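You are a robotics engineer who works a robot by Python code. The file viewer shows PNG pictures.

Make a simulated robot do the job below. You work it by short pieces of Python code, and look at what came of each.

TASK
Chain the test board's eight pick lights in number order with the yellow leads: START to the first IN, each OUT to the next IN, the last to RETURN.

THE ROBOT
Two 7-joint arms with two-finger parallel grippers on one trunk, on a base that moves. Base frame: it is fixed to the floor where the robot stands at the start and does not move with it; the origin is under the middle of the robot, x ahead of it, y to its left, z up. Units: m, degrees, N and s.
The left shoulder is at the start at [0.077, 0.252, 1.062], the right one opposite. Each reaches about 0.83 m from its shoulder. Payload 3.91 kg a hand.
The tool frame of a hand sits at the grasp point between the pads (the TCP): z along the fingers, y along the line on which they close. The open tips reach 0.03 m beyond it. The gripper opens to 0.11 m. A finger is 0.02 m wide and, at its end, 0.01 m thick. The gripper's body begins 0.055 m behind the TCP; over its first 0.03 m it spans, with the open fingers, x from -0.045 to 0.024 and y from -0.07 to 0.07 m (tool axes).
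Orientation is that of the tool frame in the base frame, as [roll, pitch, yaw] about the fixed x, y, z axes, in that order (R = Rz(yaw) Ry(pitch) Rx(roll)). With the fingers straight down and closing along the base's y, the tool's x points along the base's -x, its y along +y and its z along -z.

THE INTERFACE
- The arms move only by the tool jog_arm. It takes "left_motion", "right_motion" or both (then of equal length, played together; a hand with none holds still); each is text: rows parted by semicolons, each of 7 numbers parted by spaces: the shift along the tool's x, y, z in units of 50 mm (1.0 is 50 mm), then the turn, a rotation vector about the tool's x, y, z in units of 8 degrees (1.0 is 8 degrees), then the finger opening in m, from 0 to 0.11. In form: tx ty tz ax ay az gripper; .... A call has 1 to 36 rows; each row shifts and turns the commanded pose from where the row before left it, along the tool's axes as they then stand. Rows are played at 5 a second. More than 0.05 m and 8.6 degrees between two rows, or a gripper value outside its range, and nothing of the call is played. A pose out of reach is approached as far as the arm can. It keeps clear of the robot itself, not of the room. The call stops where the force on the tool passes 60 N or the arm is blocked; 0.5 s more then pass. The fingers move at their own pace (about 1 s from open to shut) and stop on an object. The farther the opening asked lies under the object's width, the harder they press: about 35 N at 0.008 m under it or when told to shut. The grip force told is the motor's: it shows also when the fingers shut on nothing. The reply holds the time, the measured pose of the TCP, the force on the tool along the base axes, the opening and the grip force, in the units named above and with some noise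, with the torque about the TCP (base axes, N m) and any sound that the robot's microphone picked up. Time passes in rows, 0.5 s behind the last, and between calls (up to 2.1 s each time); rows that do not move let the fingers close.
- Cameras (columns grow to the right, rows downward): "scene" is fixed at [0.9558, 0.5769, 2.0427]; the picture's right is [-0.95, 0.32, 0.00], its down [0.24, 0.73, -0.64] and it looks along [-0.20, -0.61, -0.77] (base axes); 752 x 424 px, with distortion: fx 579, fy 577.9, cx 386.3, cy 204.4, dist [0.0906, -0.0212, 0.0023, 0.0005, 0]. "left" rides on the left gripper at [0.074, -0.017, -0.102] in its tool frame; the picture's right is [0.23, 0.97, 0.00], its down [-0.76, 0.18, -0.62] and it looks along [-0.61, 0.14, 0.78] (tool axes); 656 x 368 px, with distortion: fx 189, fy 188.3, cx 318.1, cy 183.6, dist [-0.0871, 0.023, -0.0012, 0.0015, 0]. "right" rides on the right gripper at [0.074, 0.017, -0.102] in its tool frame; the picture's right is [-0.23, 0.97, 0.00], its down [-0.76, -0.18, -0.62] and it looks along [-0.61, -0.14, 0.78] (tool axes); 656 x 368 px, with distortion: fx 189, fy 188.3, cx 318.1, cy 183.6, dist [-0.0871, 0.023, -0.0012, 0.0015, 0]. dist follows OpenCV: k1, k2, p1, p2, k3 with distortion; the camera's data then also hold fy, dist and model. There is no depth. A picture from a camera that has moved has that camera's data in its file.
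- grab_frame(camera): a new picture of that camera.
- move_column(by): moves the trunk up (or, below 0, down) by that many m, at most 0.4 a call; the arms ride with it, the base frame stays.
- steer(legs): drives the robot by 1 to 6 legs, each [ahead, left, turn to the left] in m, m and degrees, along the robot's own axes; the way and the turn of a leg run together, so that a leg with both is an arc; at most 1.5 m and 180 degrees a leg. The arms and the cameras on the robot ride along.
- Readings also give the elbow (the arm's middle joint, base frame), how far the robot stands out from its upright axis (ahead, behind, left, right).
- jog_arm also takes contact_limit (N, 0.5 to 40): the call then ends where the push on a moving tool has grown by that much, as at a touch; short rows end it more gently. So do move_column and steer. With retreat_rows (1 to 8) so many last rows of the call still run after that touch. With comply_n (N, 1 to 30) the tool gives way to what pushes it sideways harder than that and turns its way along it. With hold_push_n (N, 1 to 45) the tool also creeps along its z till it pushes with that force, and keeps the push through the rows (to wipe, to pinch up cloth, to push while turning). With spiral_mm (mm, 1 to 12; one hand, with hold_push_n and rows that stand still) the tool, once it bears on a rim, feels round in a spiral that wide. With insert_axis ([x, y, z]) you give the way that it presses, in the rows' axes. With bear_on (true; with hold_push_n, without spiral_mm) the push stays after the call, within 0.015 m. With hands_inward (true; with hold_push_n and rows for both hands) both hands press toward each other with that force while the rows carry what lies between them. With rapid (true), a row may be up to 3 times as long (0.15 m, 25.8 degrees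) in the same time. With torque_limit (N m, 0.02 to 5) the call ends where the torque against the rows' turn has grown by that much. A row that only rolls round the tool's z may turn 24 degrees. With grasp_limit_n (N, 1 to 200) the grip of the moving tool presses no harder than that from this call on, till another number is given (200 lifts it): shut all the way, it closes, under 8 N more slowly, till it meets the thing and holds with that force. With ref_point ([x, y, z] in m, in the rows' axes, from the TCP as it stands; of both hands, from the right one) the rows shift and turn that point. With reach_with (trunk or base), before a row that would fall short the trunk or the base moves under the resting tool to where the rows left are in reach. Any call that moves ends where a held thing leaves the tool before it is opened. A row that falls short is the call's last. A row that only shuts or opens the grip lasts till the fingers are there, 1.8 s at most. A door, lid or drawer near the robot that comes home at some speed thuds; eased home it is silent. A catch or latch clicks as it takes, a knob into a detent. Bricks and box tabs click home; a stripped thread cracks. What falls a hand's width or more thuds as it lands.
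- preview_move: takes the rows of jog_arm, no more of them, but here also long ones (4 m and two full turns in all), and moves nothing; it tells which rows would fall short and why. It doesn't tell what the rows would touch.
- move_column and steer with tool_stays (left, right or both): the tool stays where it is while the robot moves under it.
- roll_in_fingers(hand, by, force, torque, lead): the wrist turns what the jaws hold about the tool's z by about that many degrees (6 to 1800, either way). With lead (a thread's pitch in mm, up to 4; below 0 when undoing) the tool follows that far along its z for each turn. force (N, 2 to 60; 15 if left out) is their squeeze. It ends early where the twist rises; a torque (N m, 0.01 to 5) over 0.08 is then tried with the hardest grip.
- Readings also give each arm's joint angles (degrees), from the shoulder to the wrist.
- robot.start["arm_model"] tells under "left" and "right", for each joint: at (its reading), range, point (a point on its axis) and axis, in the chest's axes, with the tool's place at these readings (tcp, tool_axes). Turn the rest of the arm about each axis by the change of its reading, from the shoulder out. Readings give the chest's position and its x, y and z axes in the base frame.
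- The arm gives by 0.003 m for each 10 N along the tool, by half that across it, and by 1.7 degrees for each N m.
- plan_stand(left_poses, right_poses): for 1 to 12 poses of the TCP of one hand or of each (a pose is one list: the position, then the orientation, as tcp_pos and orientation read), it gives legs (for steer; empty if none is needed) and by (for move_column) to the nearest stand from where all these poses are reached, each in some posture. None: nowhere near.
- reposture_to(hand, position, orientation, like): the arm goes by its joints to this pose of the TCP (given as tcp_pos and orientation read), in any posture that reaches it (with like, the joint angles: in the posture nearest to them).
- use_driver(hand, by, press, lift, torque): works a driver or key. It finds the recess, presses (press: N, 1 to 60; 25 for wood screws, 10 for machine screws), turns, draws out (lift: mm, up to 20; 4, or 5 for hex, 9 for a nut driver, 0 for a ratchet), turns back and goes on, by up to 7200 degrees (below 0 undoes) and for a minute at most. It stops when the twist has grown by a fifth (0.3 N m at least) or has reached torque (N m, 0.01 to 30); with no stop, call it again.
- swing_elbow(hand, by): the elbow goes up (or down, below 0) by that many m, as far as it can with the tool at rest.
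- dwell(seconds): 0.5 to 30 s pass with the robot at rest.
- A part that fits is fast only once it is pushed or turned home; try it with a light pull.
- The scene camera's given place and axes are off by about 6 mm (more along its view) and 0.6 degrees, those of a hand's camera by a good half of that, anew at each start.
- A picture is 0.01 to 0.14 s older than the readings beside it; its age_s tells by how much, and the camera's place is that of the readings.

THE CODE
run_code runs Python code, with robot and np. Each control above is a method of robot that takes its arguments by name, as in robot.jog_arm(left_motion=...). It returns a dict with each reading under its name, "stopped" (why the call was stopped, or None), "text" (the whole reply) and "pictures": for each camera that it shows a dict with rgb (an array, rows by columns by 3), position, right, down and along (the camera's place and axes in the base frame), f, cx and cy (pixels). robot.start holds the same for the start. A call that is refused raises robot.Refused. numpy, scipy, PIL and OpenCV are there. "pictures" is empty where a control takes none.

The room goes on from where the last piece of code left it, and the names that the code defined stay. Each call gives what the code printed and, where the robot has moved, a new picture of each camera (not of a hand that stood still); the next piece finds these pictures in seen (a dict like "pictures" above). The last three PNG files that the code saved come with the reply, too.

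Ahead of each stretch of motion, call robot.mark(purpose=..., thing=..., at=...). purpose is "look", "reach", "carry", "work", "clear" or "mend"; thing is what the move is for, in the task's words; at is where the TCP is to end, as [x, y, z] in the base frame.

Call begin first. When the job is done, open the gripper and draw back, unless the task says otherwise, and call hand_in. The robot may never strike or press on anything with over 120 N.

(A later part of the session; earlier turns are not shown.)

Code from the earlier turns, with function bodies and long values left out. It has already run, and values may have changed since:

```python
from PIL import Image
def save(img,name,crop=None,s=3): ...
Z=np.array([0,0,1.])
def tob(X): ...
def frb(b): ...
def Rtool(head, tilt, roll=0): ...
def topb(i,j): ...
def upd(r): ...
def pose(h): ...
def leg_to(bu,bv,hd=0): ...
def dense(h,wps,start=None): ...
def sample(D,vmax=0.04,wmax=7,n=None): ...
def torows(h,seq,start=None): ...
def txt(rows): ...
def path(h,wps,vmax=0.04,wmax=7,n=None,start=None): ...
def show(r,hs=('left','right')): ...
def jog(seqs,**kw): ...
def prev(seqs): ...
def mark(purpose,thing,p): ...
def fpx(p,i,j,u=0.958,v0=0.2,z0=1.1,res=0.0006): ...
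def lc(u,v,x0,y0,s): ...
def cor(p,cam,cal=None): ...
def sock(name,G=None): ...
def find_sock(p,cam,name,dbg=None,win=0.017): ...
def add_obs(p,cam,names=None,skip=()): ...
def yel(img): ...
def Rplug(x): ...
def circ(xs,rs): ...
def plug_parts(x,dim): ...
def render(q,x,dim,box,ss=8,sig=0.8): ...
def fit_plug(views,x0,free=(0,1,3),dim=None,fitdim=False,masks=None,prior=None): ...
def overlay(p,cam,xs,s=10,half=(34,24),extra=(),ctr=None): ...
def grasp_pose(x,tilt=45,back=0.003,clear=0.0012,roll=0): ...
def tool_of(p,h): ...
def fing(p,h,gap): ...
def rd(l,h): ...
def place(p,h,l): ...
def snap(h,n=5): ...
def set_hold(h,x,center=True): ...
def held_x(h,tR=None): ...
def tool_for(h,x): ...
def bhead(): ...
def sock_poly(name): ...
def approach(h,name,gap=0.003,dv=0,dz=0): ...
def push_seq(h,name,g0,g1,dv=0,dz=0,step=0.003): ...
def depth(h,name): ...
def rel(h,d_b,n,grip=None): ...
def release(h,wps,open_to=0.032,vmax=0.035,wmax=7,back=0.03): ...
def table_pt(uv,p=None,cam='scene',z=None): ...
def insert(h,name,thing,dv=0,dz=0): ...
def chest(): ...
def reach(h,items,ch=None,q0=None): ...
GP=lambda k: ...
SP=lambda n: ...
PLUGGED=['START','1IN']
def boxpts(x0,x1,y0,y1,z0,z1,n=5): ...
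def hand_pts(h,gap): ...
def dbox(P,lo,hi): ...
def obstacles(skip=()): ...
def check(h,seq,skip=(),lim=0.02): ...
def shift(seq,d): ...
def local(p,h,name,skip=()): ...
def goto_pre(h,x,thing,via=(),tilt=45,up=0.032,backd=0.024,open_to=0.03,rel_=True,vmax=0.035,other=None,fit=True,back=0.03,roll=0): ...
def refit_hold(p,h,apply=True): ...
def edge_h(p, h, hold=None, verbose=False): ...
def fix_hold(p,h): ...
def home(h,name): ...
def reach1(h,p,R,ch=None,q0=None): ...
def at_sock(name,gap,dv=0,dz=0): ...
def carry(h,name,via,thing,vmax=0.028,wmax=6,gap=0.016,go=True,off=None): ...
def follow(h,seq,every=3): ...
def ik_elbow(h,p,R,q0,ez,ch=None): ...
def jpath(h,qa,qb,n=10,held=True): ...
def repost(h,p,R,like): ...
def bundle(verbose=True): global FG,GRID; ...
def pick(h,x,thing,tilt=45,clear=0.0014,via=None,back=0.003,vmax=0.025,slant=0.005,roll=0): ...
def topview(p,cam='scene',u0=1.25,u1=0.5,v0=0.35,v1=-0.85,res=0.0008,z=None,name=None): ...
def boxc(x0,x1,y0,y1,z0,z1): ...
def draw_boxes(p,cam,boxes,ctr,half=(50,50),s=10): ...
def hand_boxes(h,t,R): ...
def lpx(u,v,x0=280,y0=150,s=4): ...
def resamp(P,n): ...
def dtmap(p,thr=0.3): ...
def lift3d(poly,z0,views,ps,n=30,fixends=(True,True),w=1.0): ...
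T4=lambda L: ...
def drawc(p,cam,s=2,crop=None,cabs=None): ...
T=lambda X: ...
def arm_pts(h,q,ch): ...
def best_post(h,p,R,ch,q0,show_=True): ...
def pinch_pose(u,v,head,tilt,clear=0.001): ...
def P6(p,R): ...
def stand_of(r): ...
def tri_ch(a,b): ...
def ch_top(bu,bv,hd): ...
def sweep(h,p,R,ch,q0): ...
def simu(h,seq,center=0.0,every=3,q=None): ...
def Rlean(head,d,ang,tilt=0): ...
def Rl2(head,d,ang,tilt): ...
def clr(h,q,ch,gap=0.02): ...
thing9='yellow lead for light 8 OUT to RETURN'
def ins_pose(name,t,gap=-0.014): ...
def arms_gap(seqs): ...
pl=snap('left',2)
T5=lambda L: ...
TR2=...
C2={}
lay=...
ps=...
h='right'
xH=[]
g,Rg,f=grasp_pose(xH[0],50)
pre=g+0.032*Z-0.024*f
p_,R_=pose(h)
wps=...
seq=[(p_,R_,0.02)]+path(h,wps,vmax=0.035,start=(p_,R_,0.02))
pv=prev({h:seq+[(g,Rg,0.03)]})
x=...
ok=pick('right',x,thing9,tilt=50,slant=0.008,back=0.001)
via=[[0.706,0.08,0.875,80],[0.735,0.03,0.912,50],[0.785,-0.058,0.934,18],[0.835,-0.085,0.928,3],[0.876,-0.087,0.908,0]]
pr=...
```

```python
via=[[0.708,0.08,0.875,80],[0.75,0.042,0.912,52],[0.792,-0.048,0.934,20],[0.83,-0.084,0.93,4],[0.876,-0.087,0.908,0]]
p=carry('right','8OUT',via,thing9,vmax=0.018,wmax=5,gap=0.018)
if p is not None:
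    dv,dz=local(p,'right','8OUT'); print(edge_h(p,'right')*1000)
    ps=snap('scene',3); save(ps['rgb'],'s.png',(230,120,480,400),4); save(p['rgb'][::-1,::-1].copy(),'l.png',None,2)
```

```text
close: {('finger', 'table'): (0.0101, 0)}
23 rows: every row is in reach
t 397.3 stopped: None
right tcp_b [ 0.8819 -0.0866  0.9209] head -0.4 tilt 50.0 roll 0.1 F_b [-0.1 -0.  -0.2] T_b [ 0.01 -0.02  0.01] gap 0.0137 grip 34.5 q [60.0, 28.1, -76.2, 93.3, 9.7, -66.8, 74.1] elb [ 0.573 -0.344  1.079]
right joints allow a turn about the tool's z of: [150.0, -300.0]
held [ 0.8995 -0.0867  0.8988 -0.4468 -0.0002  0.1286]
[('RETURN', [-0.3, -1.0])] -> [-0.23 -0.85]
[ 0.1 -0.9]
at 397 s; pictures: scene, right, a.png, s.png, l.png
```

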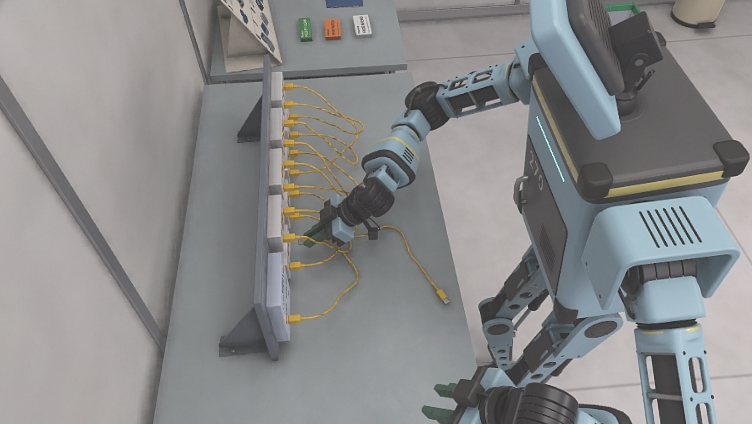

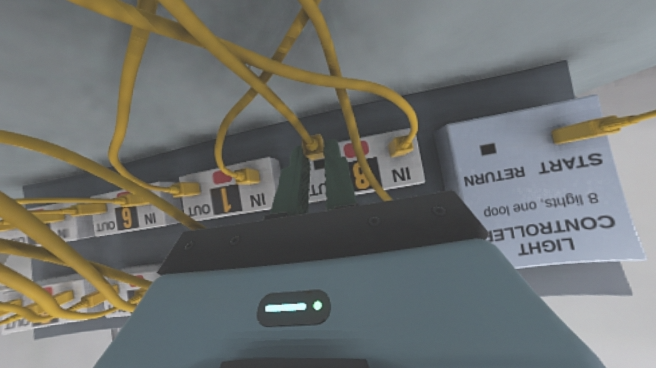

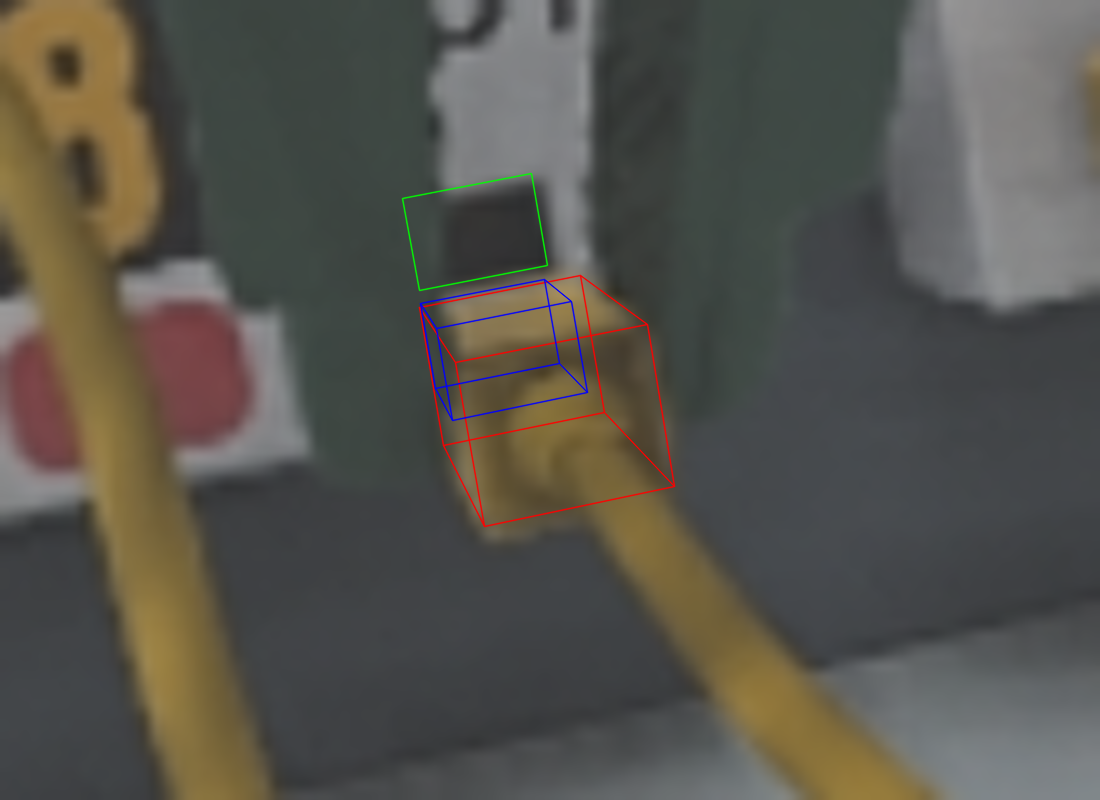

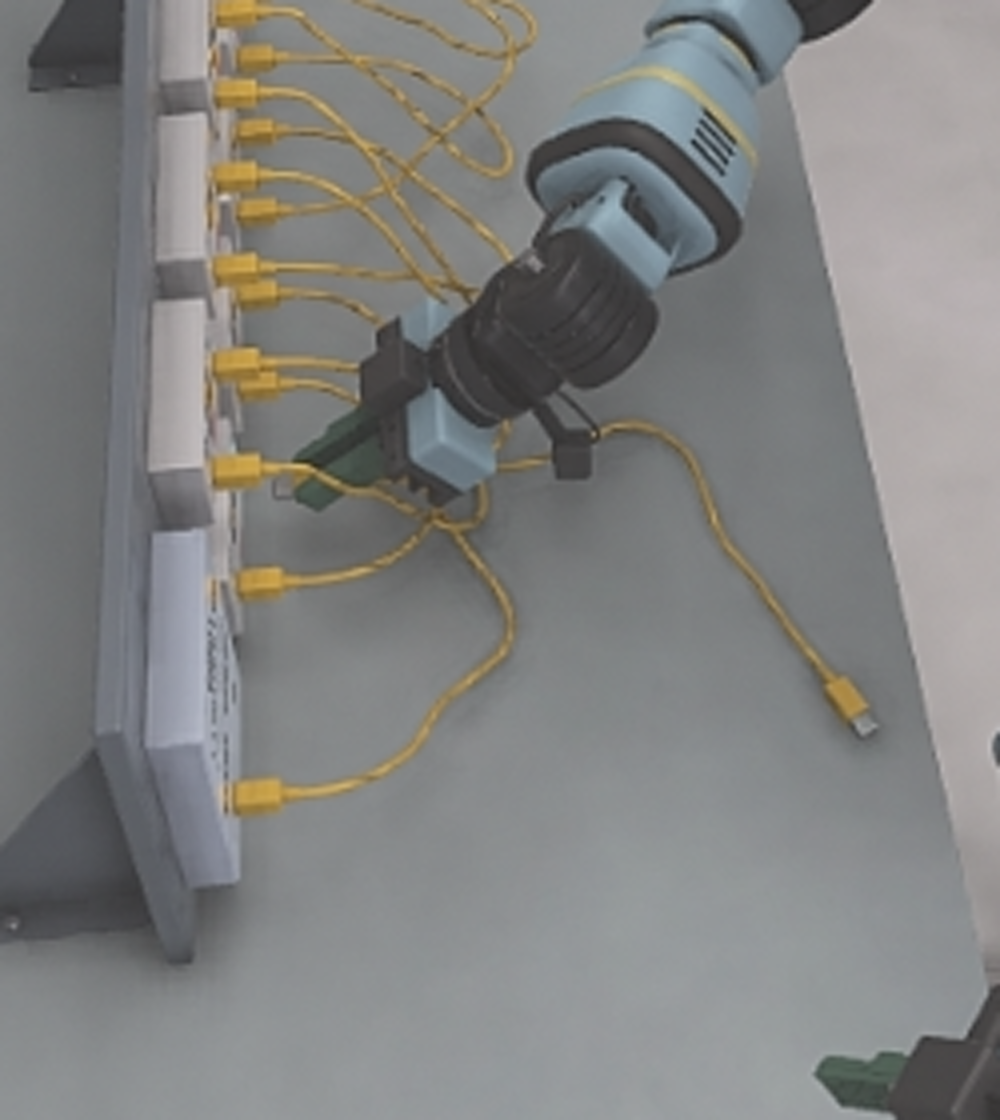

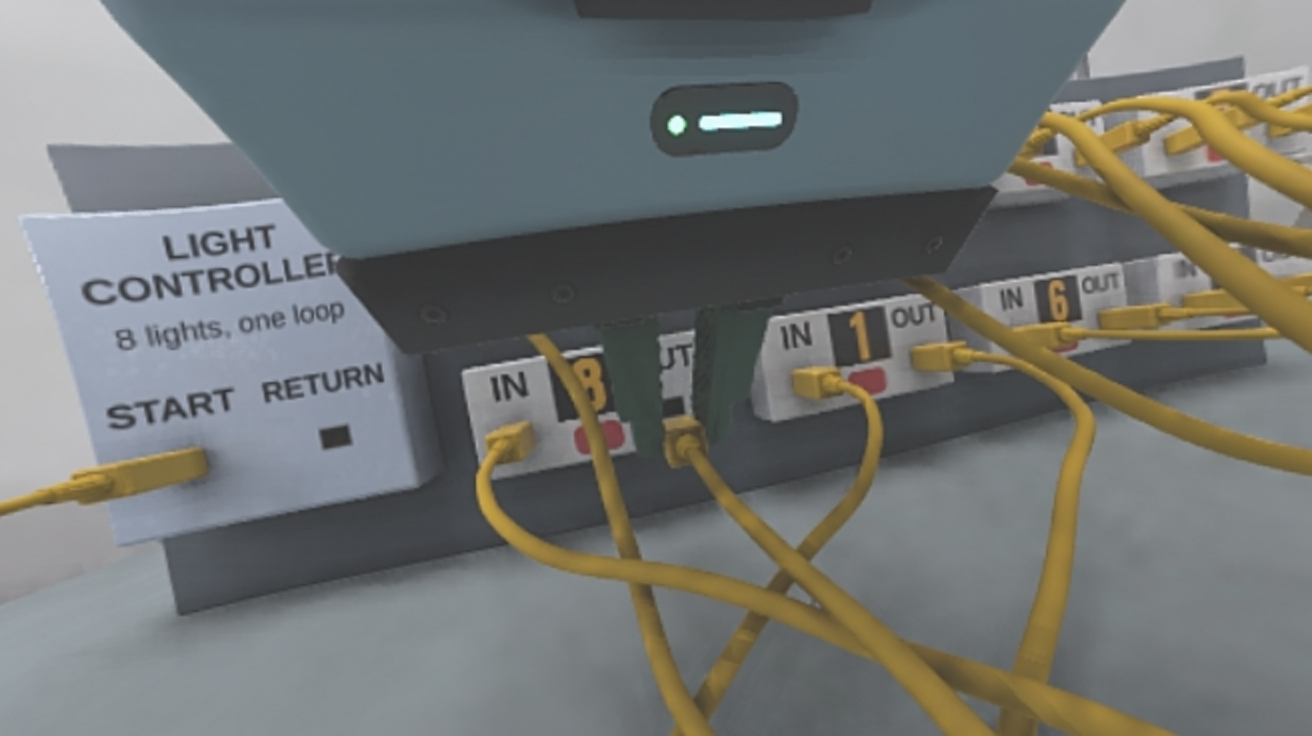

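```python
if fix_hold(p,'right'):
    ok=insert('right','8OUT',thing9,-0.0006,-0.0008); print(ok)
    if ok: PLUGGED.append('8OUT')
ps=snap('scene',4); save(ps['rgb'],'s.png',(230,120,480,400),4)
xN,e=fit_plug([(ps,'scene')],np.r_[table_pt((846/4+229.5,697/4+119.5),ps),115,0,0]); print(xN,e)
Image.fromarray(overlay(ps,'scene',[xN],s=12,half=(28,22))).save('o.png')
```

```text
edges mm [ 0.1 -0.9]
t 399.4 stopped: None
right tcp_b [ 0.9058 -0.0886  0.9282] head -0.7 tilt 50.1 roll 0.1 F_b [-2.7 -0.5  0.5] T_b [ 0.02 -0.08 -0.03] gap 0.0137 grip 35.2 q [61.6, 26.5, -75.1, 88.8, 11.5, -64.7, 71.9] elb [ 0.581 -0.337  1.086]
right joints allow a turn about the tool's z of: [150.0, -300.0]
nose tip from socket (in, left, up) mm [4.3 0.3 0. ] angles [-0.7 -0.1  0.1]
nose tip from socket (in, left, up) mm [4.3 0.3 0. ] angles [-0.7 -0.1  0.1]
t 400.7 stopped: None
right tcp_b [ 0.9163 -0.0877  0.928 ] head -0.5 tilt 49.9 roll 0.4 F_b [-13.5  -2.1   0.2] T_b [ 0.05 -0.06 -0.02] gap 0.0137 grip 34.6 q [62.2, 25.3, -74.7, 85.8, 12.5, -63.3, 70.7] elb [ 0.583 -0.327  1.084]
right joints allow a turn about the tool's z of: [160.0, -300.0]
heard: snap
nose tip from socket (in, left, up) mm [14.8  1.4 -0.3] angles [-0.5  0.1  0.4]
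t 401.4 stopped: None
right tcp_b [ 0.916  -0.0878  0.9277] head -0.8 tilt 50.5 roll 0.2 F_b [ 6.1 -0.  -2.7] T_b [ 0.01 -0.23  0.01] gap 0.0137 grip 35.0 q [61.7, 25.7, -74.5, 86.6, 11.5, -63.5, 71.2] elb [ 0.581 -0.334  1.083]
right joints allow a turn about the tool's z of: [160.0, -300.0]
nose tip from socket (in, left, up) mm [14.7  1.1 -0.2] angles [-0.8 -0.5  0.2]
True
[  0.5993   0.0696   0.8472 125.3803   0.       0.    ] 0.087181635
at 401 s; pictures: scene, right, s.png, o.png
```

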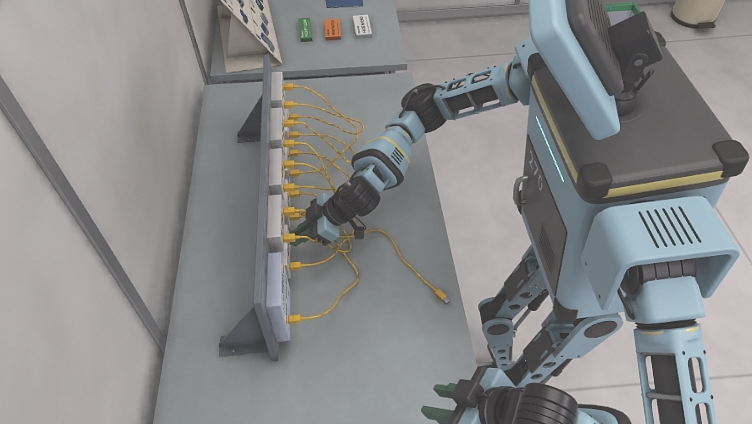

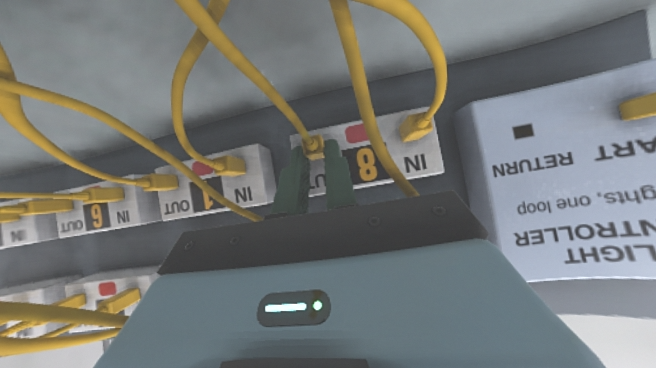

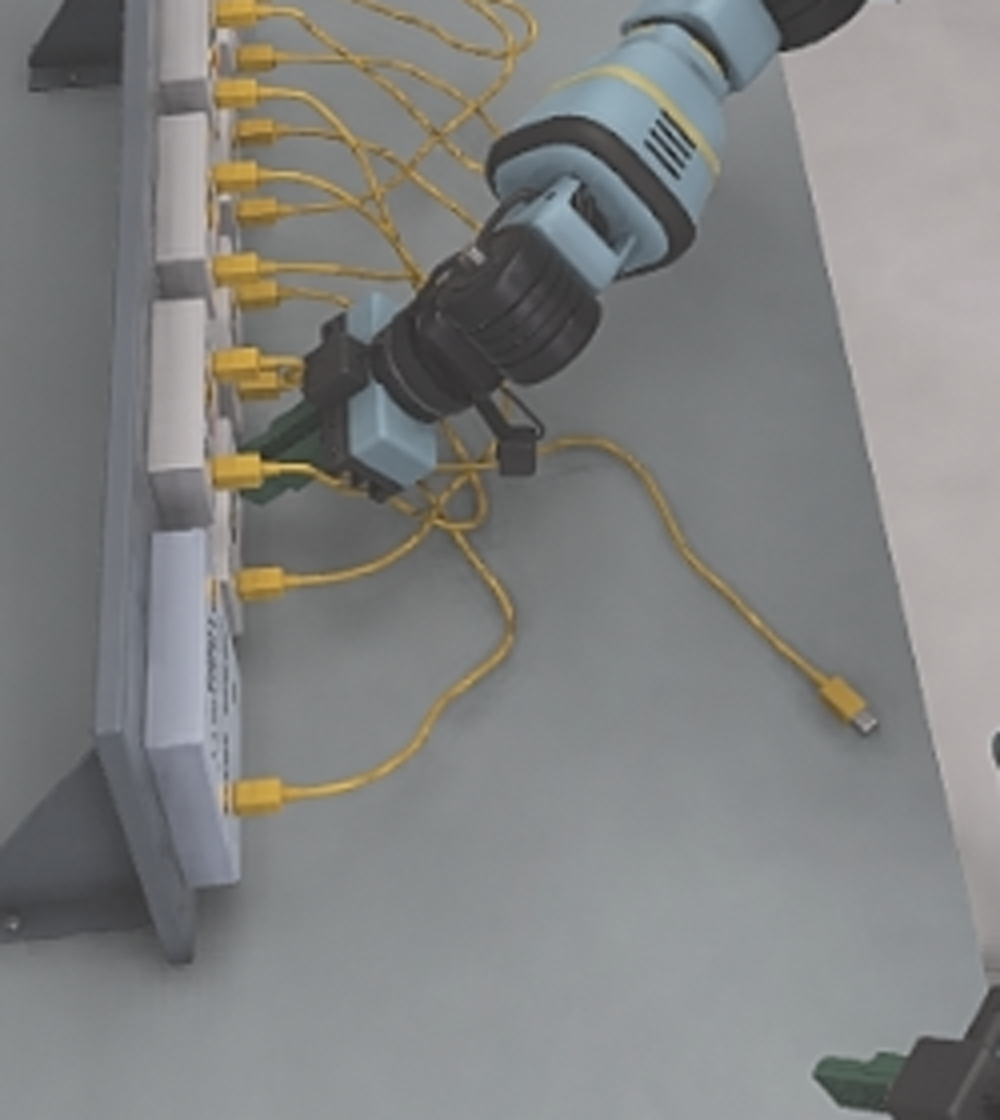

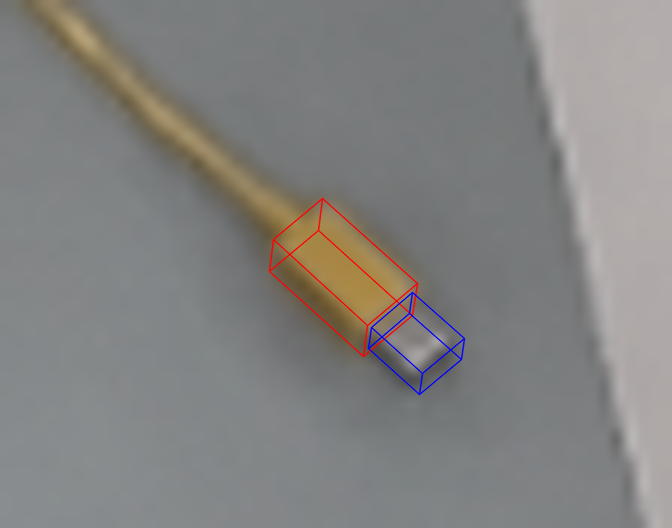

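```python
h='right'
g,Rg,f=grasp_pose(xN,43); pre=g+0.032*Z-0.024*f
wps=[(frb([0.805,-0.085,1.018]),Rtool(6,42)),(frb([0.71,-0.04,1.02]),Rtool(60,26)),(frb([0.645,0.012,0.96]),Rtool(110,34)),(pre,Rg,0.03)]
seq=release(h,wps,open_to=0.028,vmax=0.035,back=0.04)
simu(h,seq+[(g,Rg,0.03)],every=3); check(h,seq[1:]); pv=prev({h:seq+[(g,Rg,0.03)]})
if 'every row is in reach' in pv['text']:
    mark('reach',thing9,g); r=jog({h:seq})
    p=snap(h); x,e=fit_plug([(p,h)],xN); x2,e2=fit_plug([(p,h)],x,(0,1,3,5)); print(x,e,x2,e2)
    Image.fromarray(overlay(p,h,[x],s=10,half=(50,40))).save('a.png')
    ps=snap('scene',3); save(ps['rgb'],'s.png',(230,120,480,400),4)
```

```text
0 0.0 [ 62.  25. -75.  86.  11. -63.  71.] tcp [ 0.916 -0.088  0.928] elb [ 0.583 -0.329  1.083] fore 0.144
3 0.0 [ 63.  33. -73. 107.  19. -77.  70.] tcp [ 0.849 -0.087  0.986] elb [ 0.573 -0.368  1.1  ] fore 0.200
6 0.0 [ 66.  39. -72. 121.  34. -81.  60.] tcp [ 0.782 -0.081  1.019] elb [ 0.565 -0.399  1.123] fore 0.245
9 0.0 [ 69.  42. -73. 124.  48. -75.  42.] tcp [ 0.745 -0.065  1.02 ] elb [ 0.563 -0.412  1.139] fore 0.254
12 0.0 [ 73.  41. -75. 122.  63. -73.  23.] tcp [ 0.716 -0.044  1.02 ] elb [ 0.574 -0.407  1.152] fore 0.250
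15 0.0 [ 72.  40. -76. 121.  72. -69.   1.] tcp [ 0.688 -0.025  1.012] elb [ 0.573 -0.406  1.149] fore 0.245
18 0.0 [ 70.  38. -79. 117.  81. -65. -23.] tcp [ 0.661 -0.003  0.984] elb [ 0.574 -0.394  1.133] fore 0.231
21 0.0 [ 65.  33. -81. 109.  90. -63. -50.] tcp [0.635 0.022 0.94 ] elb [ 0.576 -0.369  1.105] fore 0.213
24 0.0 [ 58.  26. -84.  98.  92. -61. -66.] tcp [0.609 0.056 0.871] elb [ 0.568 -0.33   1.063] fore 0.219
{('finger', 'board'): (0.0, 0)}
close: {('finger', 'mods'): (0.0134, 0), ('finger', '8OUT'): (0.0044, 0)}
25 rows: every row is in reach
t 407.5 stopped: None
right tcp_b [0.6187 0.0334 0.9064] head 125.4 tilt 43.2 roll 0.7 F_b [-0.4 -0.5  0.4] T_b [ 0.04 -0.    0.  ] gap 0.0301 grip 0.0 q [59.9, 29.3, -80.2, 101.6, 95.2, -65.3, -64.9] elb [ 0.568 -0.349  1.081]
right joints allow a turn about the tool's z of: [240.0, -100.0]
[  0.5978   0.0705   0.8472 122.8115   0.       0.    ] 0.15584269 [  0.5978   0.0703   0.8472 123.195    0.      -5.2568] 0.14494587
at 408 s; pictures: scene, right, a.png, s.png
```

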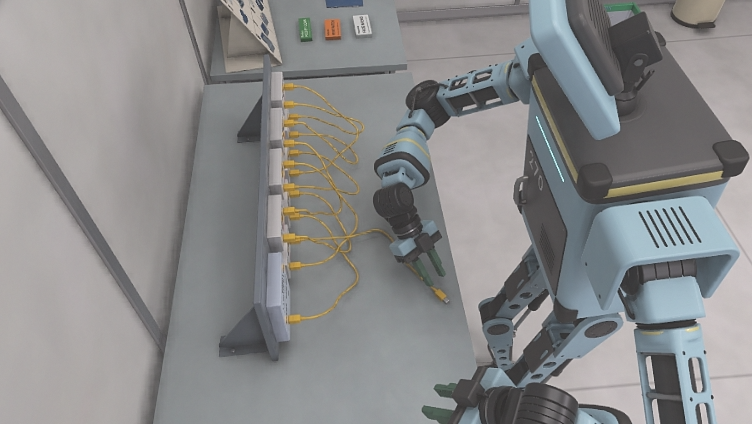

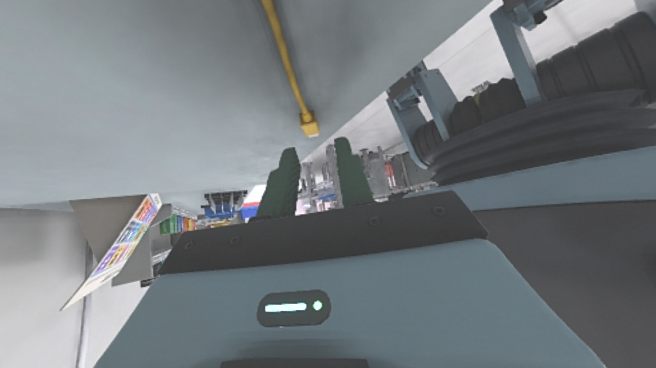

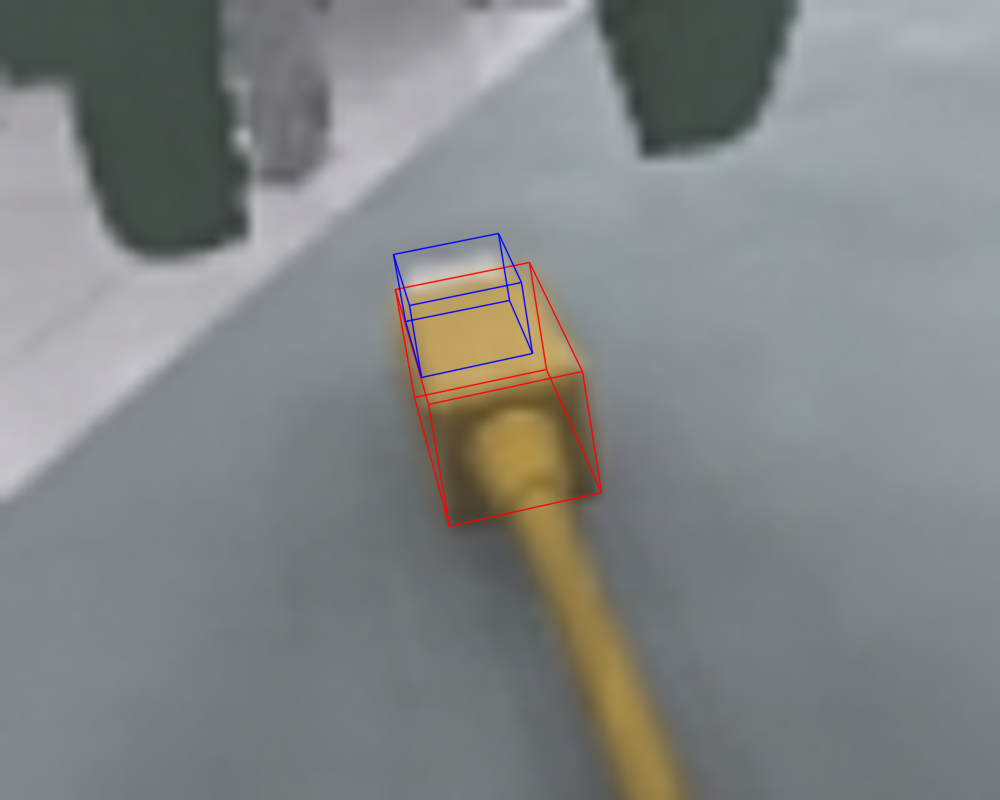

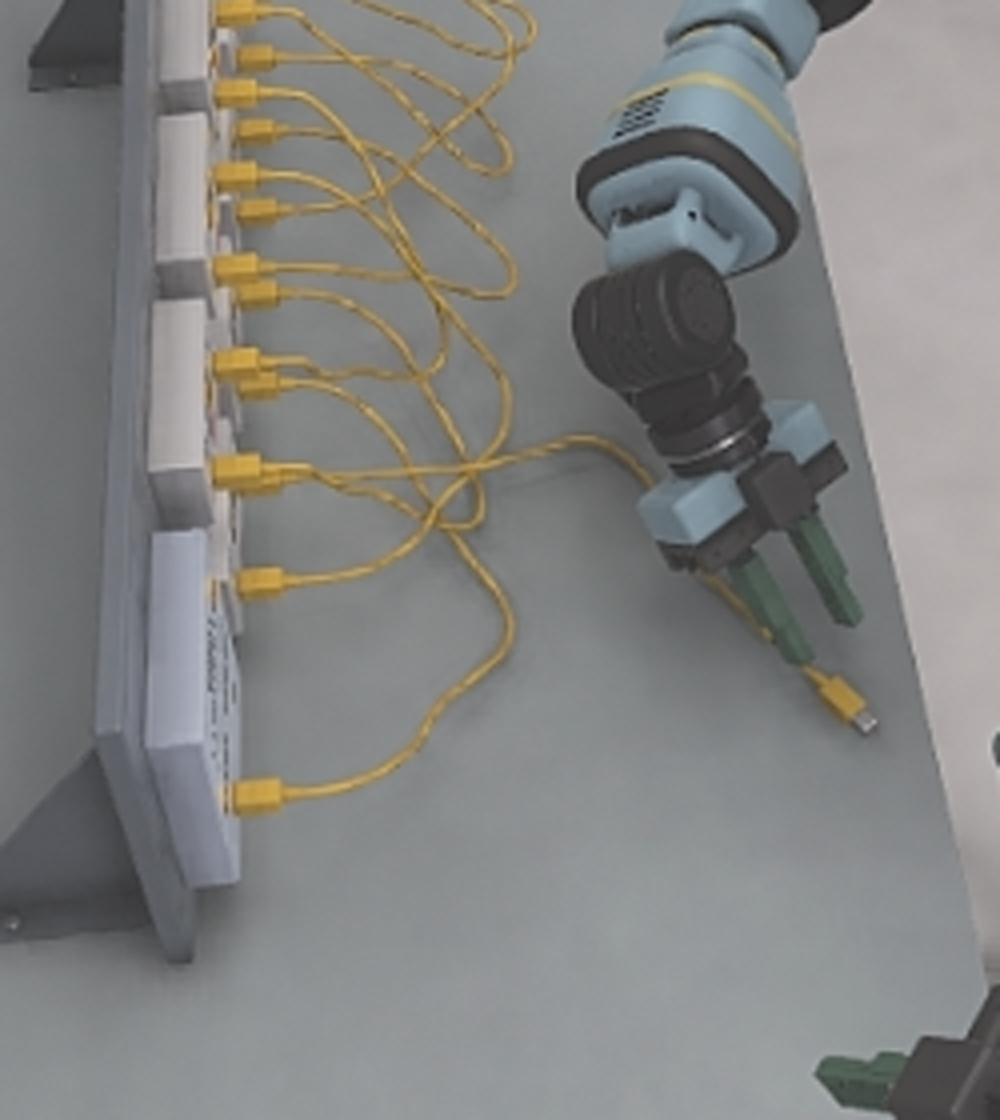

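```python
ok=pick('right',x,thing9,tilt=43,slant=0.008); print(ok)
via=[[0.603,0.074,0.878,119],[0.66,0.095,0.925,85],[0.75,0.095,0.945,42],[0.83,0.08,0.938,10],[0.875,0.075,0.922,1]]
if ok:
    seq=path('right',[tool_for('right',np.r_[w_,0,0]) for w_ in via]+[tool_for('right',at_sock('RETURN',-0.014))],vmax=0.028,wmax=6); simu('right',seq,every=4); check('right',seq,lim=0.025)
    p=carry('right','RETURN',via,thing9)
    if p is not None:
        print(edge_h(p,'right')*1000)
        ps=snap('scene',3); save(ps['rgb'],'s.png',(230,120,480,400),4); save(p['rgb'][::-1,::-1].copy(),'l.png',None,2)
```

```text
t 409.6 stopped: None
right tcp_b [0.6078 0.0567 0.8707] head 123.1 tilt 43.2 roll -0.1 F_b [ 0.9  0.2 -0.4] T_b [-0.01 -0.   -0.02] gap 0.0138 grip 34.9 q [56.3, 26.2, -82.2, 99.1, 89.6, -60.3, -63.1] elb [ 0.562 -0.331  1.057]
right joints allow a turn about the tool's z of: [230.0, -110.0]
hold [0.0045 0.     0.0285] FLAT
True
0 0.0 [ 57.  27. -82. 102.  89. -60. -60.] tcp [0.609 0.058 0.885] elb [ 0.563 -0.338  1.061] fore 0.225
4 0.0 [ 59.  29. -79. 112.  74. -54. -27.] tcp [0.635 0.073 0.937] elb [ 0.566 -0.35   1.073] fore 0.239
8 0.0 [ 57.  28. -75. 115.  52. -56.   4.] tcp [0.673 0.081 0.955] elb [ 0.563 -0.342  1.063] fore 0.251
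12 0.0 [ 54.  22. -70. 114.  33. -67.  28.] tcp [0.715 0.084 0.967] elb [ 0.561 -0.312  1.044] fore 0.255
16 0.0 [ 52.  14. -68. 108.  18. -78.  46.] tcp [0.762 0.083 0.968] elb [ 0.563 -0.268  1.031] fore 0.245
20 0.0 [ 53.   5. -65.  91.   7. -84.  59.] tcp [0.827 0.076 0.957] elb [ 0.572 -0.214  1.034] fore 0.207
24 0.0 [ 60.  -3. -61.  65.   7. -73.  59.] tcp [0.918 0.072 0.946] elb [ 0.597 -0.168  1.069] fore 0.126
{('finger', 'board'): (0.0, 24), ('motor', 'board'): (0.032, 24)}
close: {('finger', 'table'): (0.0157, 0), ('finger', 'mods'): (0.0, 24)}
close: {('finger', 'table'): (0.0157, 0)}
24 rows: every row is in reach
t 414.9 stopped: None
right tcp_b [0.8879 0.0759 0.9416] head -0.4 tilt 42.9 roll 0.1 F_b [-0.9  0.3  0. ] T_b [0.01 0.   0.02] gap 0.0138 grip 34.9 q [56.2, -1.8, -61.5, 72.6, 4.2, -77.2, 60.8] elb [ 0.584 -0.174  1.052]
right joints allow a turn about the tool's z of: [80.0, -290.0]
held [ 0.904   0.0758  0.9176 -0.4318  0.1     0.0733]
[ 0.  -0.6]
at 415 s; pictures: scene, right, a.png, s.png, l.png
```

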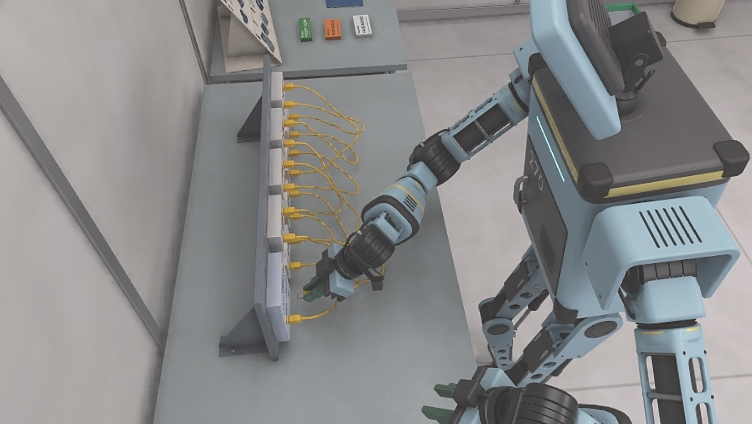

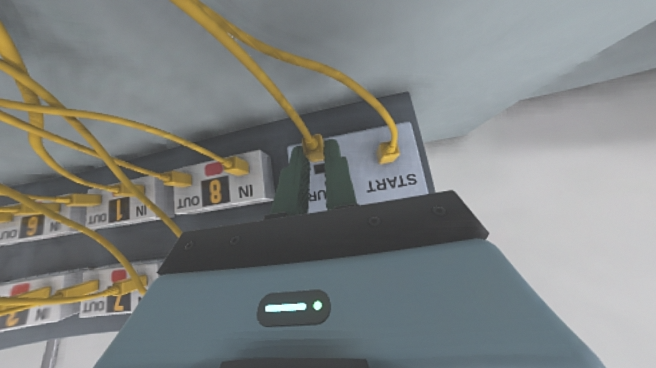

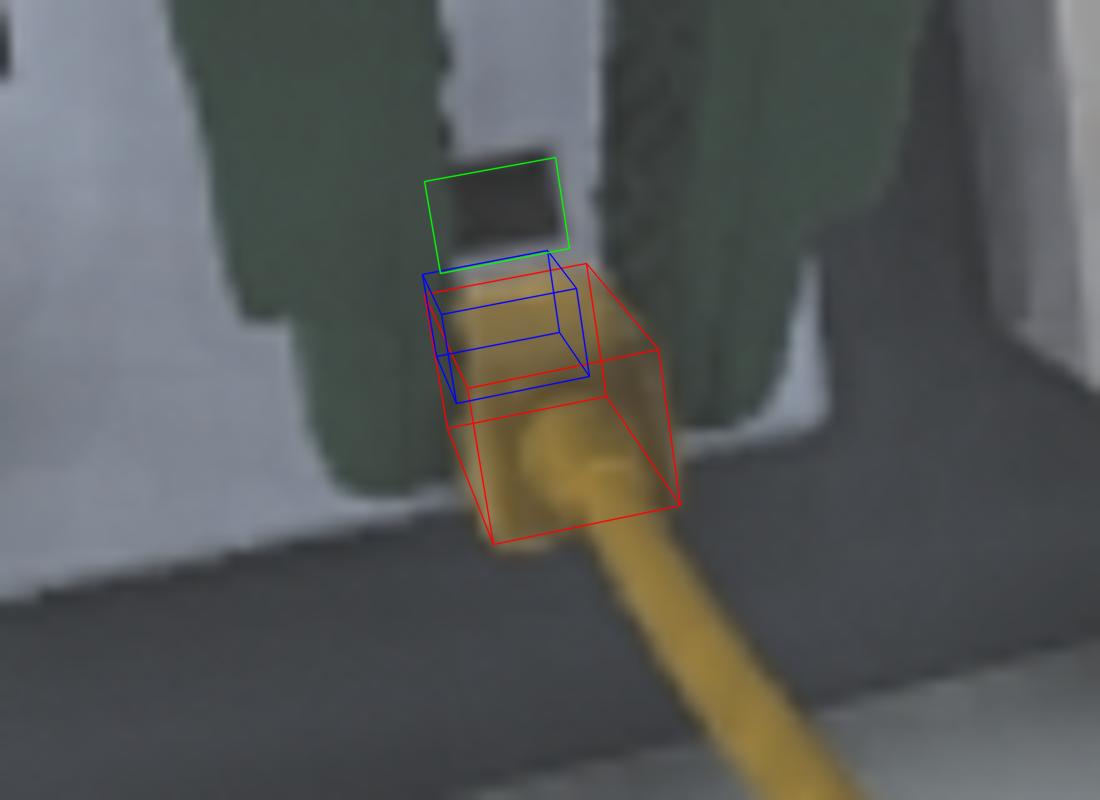

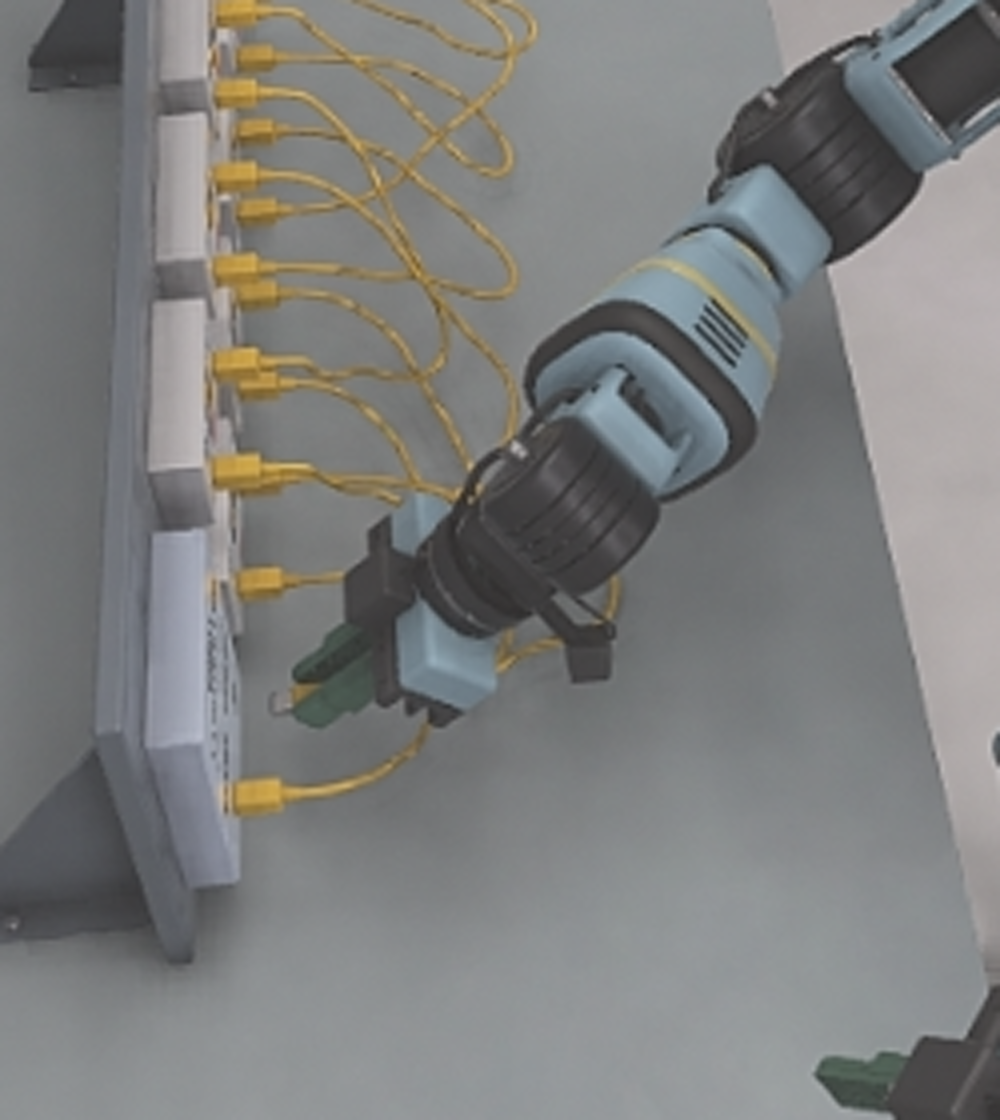

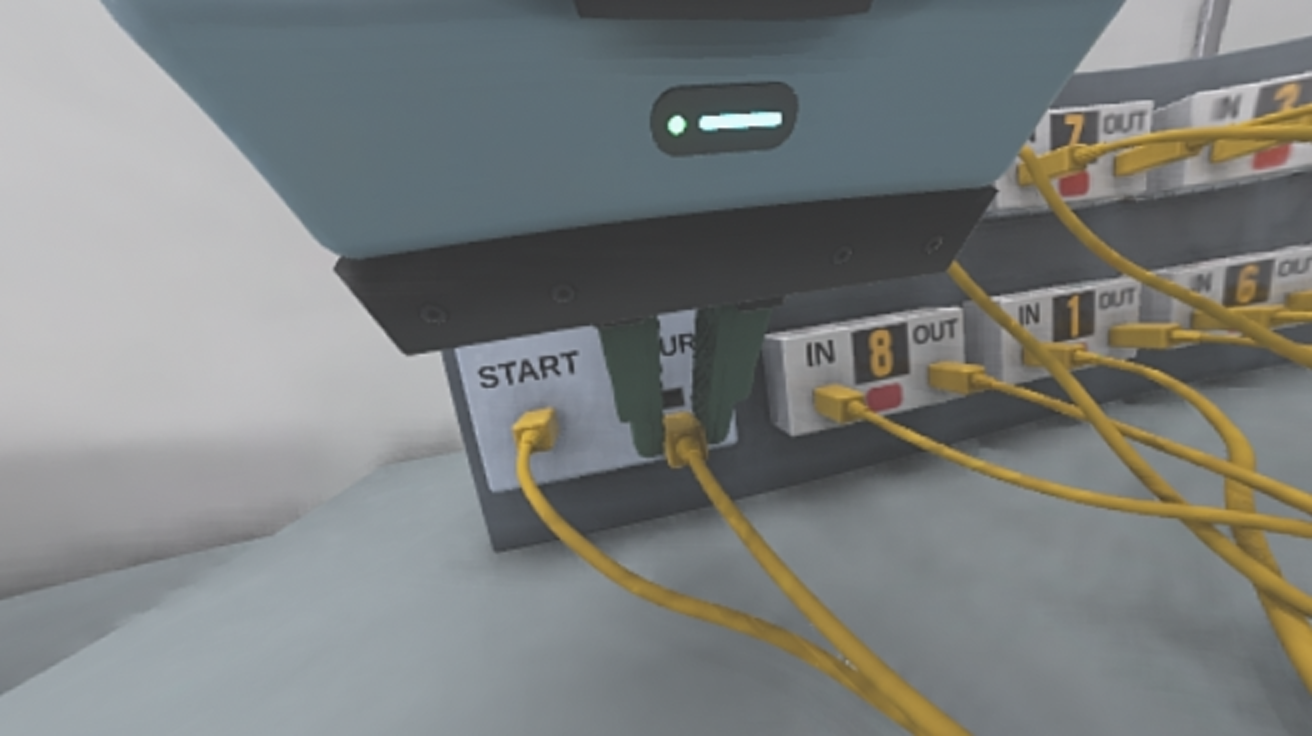

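```python
if fix_hold(p,'right'):
    ok=insert('right','RETURN',thing9,0.0004,0.0009); print(ok)
    if ok: PLUGGED.append('RETURN')
print(PLUGGED,len(PLUGGED))
```

```text
edges mm [ 0.  -0.6]
t 416.9 stopped: None
right tcp_b [0.9087 0.0734 0.9456] head -0.9 tilt 43.1 roll -0.3 F_b [-1.9  0.2  0.3] T_b [0.02 0.   0.  ] gap 0.0138 grip 35.4 q [59.0, -2.9, -61.3, 67.2, 6.1, -74.7, 59.8] elb [ 0.592 -0.17   1.067]
right joints allow a turn about the tool's z of: [80.0, -280.0]
nose tip from socket (in, left, up) mm [ 4.4  1.  -0.2] angles [-0.9 -0.1 -0.3]
nose tip from socket (in, left, up) mm [ 4.4  1.  -0.2] angles [-0.9 -0.1 -0.3]
t 418.2 stopped: None
right tcp_b [0.9204 0.0723 0.9462] head -0.8 tilt 42.5 roll -0.3 F_b [-8.5 -0.5  1.2] T_b [-0.04  0.19  0.02] gap 0.0138 grip 34.7 q [60.3, -4.1, -60.6, 63.3, 7.0, -72.7, 58.5] elb [ 0.595 -0.163  1.072]
right joints allow a turn about the tool's z of: [80.0, -270.0]
heard: snap
nose tip from socket (in, left, up) mm [15.8 -0.  -0.1] angles [-0.8  0.5 -0.3]
t 418.7 stopped: None
right tcp_b [0.9202 0.0723 0.9459] head -0.7 tilt 43.1 roll -0.2 F_b [ 3.6  0.4 -0.2] T_b [ 0.04 -0.07  0.07] gap 0.0138 grip 34.9 q [59.8, -3.8, -60.7, 64.3, 6.4, -72.8, 58.9] elb [ 0.594 -0.165  1.071]
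right joints allow a turn about the tool's z of: [80.0, -280.0]
nose tip from socket (in, left, up) mm [15.9  0.   0.1] angles [-0.7 -0.1 -0.2]
True
['START', '1IN', '1OUT', '2IN', '2OUT', '3IN', '4IN', '3OUT', '4OUT', '5IN', '6IN', '5OUT', '6OUT', '7IN', '8IN', '7OUT', '8OUT', 'RETURN'] 18
at 419 s; pictures: scene, right
```

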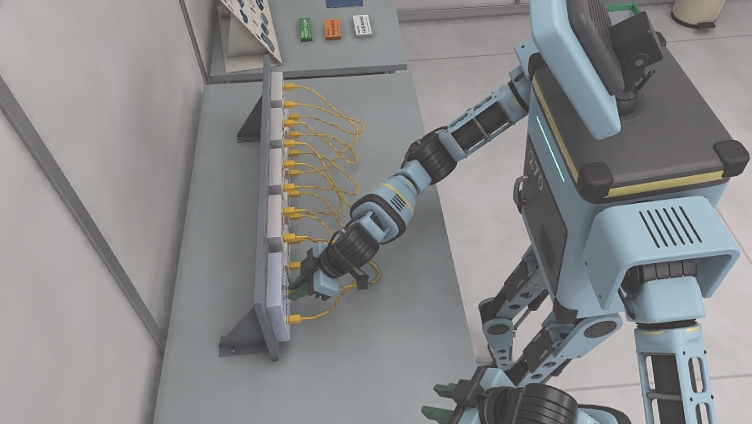

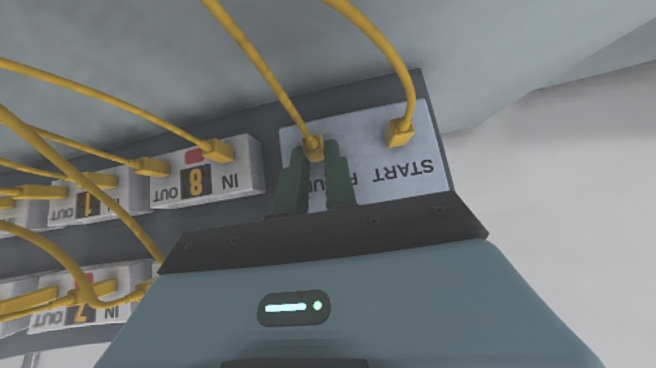

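```python
h='right'
wps=[(frb([0.82,0.055,1.04]),Rtool(0,42),0.04),(frb([0.71,-0.15,1.12]),Rtool(0,33),0.10)]
seq=release(h,wps,open_to=0.028,vmax=0.035,back=0.04)
simu(h,seq,every=3); check(h,seq[1:]); pv=prev({h:seq})
if 'every row is in reach' in pv['text']:
    mark('clear',thing9,seq[-1][0]); r=jog({h:seq})
    pr=snap('right',8); ps=snap('scene',8); pl=snap('left',6)
    save(ps['rgb'],'s.png',(230,60,420,350),5); save(pr['rgb'][::-1,::-1].copy(),'r.png',(100,130,560,368),4)
    save(pl['rgb'][::-1,::-1].copy(),'l.png',(330,170,540,330),7)
```

```text
0 0.0 [ 60.  -4. -61.  64.   7. -73.  59.] tcp [0.92  0.072 0.946] elb [ 0.595 -0.164  1.071] fore 0.125
3 0.0 [ 58.   1. -60.  86.   8. -90.  60.] tcp [0.861 0.069 1.005] elb [ 0.592 -0.192  1.062] fore 0.182
6 0.0 [  57.    6.  -57.  108.   12. -108.   60.] tcp [0.791 0.034 1.063] elb [ 0.589 -0.223  1.057] fore 0.243
9 0.0126 [  60.   18.  -53.  125.   28. -115.   65.] tcp [ 0.742 -0.043  1.101] elb [ 0.593 -0.295  1.08 ] fore 0.277
12 0.0 [  63.   37.  -48.  136.   46. -114.   69.] tcp [ 0.713 -0.135  1.119] elb [ 0.564 -0.396  1.119] fore 0.309
13 0.0 [  62.   40.  -46.  137.   48. -114.   68.] tcp [ 0.71 -0.15  1.12] elb [ 0.554 -0.41   1.121] fore 0.315
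{('finger', 'board'): (0.0, 0), ('motor', 'board'): (0.03, 0)}
close: {('finger', 'mods'): (0.0084, 0), ('finger', 'RETURN'): (0.0056, 0)}
14 rows: every row is in reach
t 422.2 stopped: None
right tcp_b [ 0.7053 -0.1493  1.1188] head -0.0 tilt 33.4 roll 0.1 F_b [-0.1  0.4  1.1] T_b [-0.02 -0.02 -0.02] gap 0.0998 grip 0.1 q [76.6, 47.2, -62.5, 138.3, 54.8, -103.7, 77.8] elb [ 0.558 -0.442  1.181]
right joints allow a turn about the tool's z of: [100.0, -260.0]
at 422 s; pictures: scene, right, s.png, r.png, l.png
```

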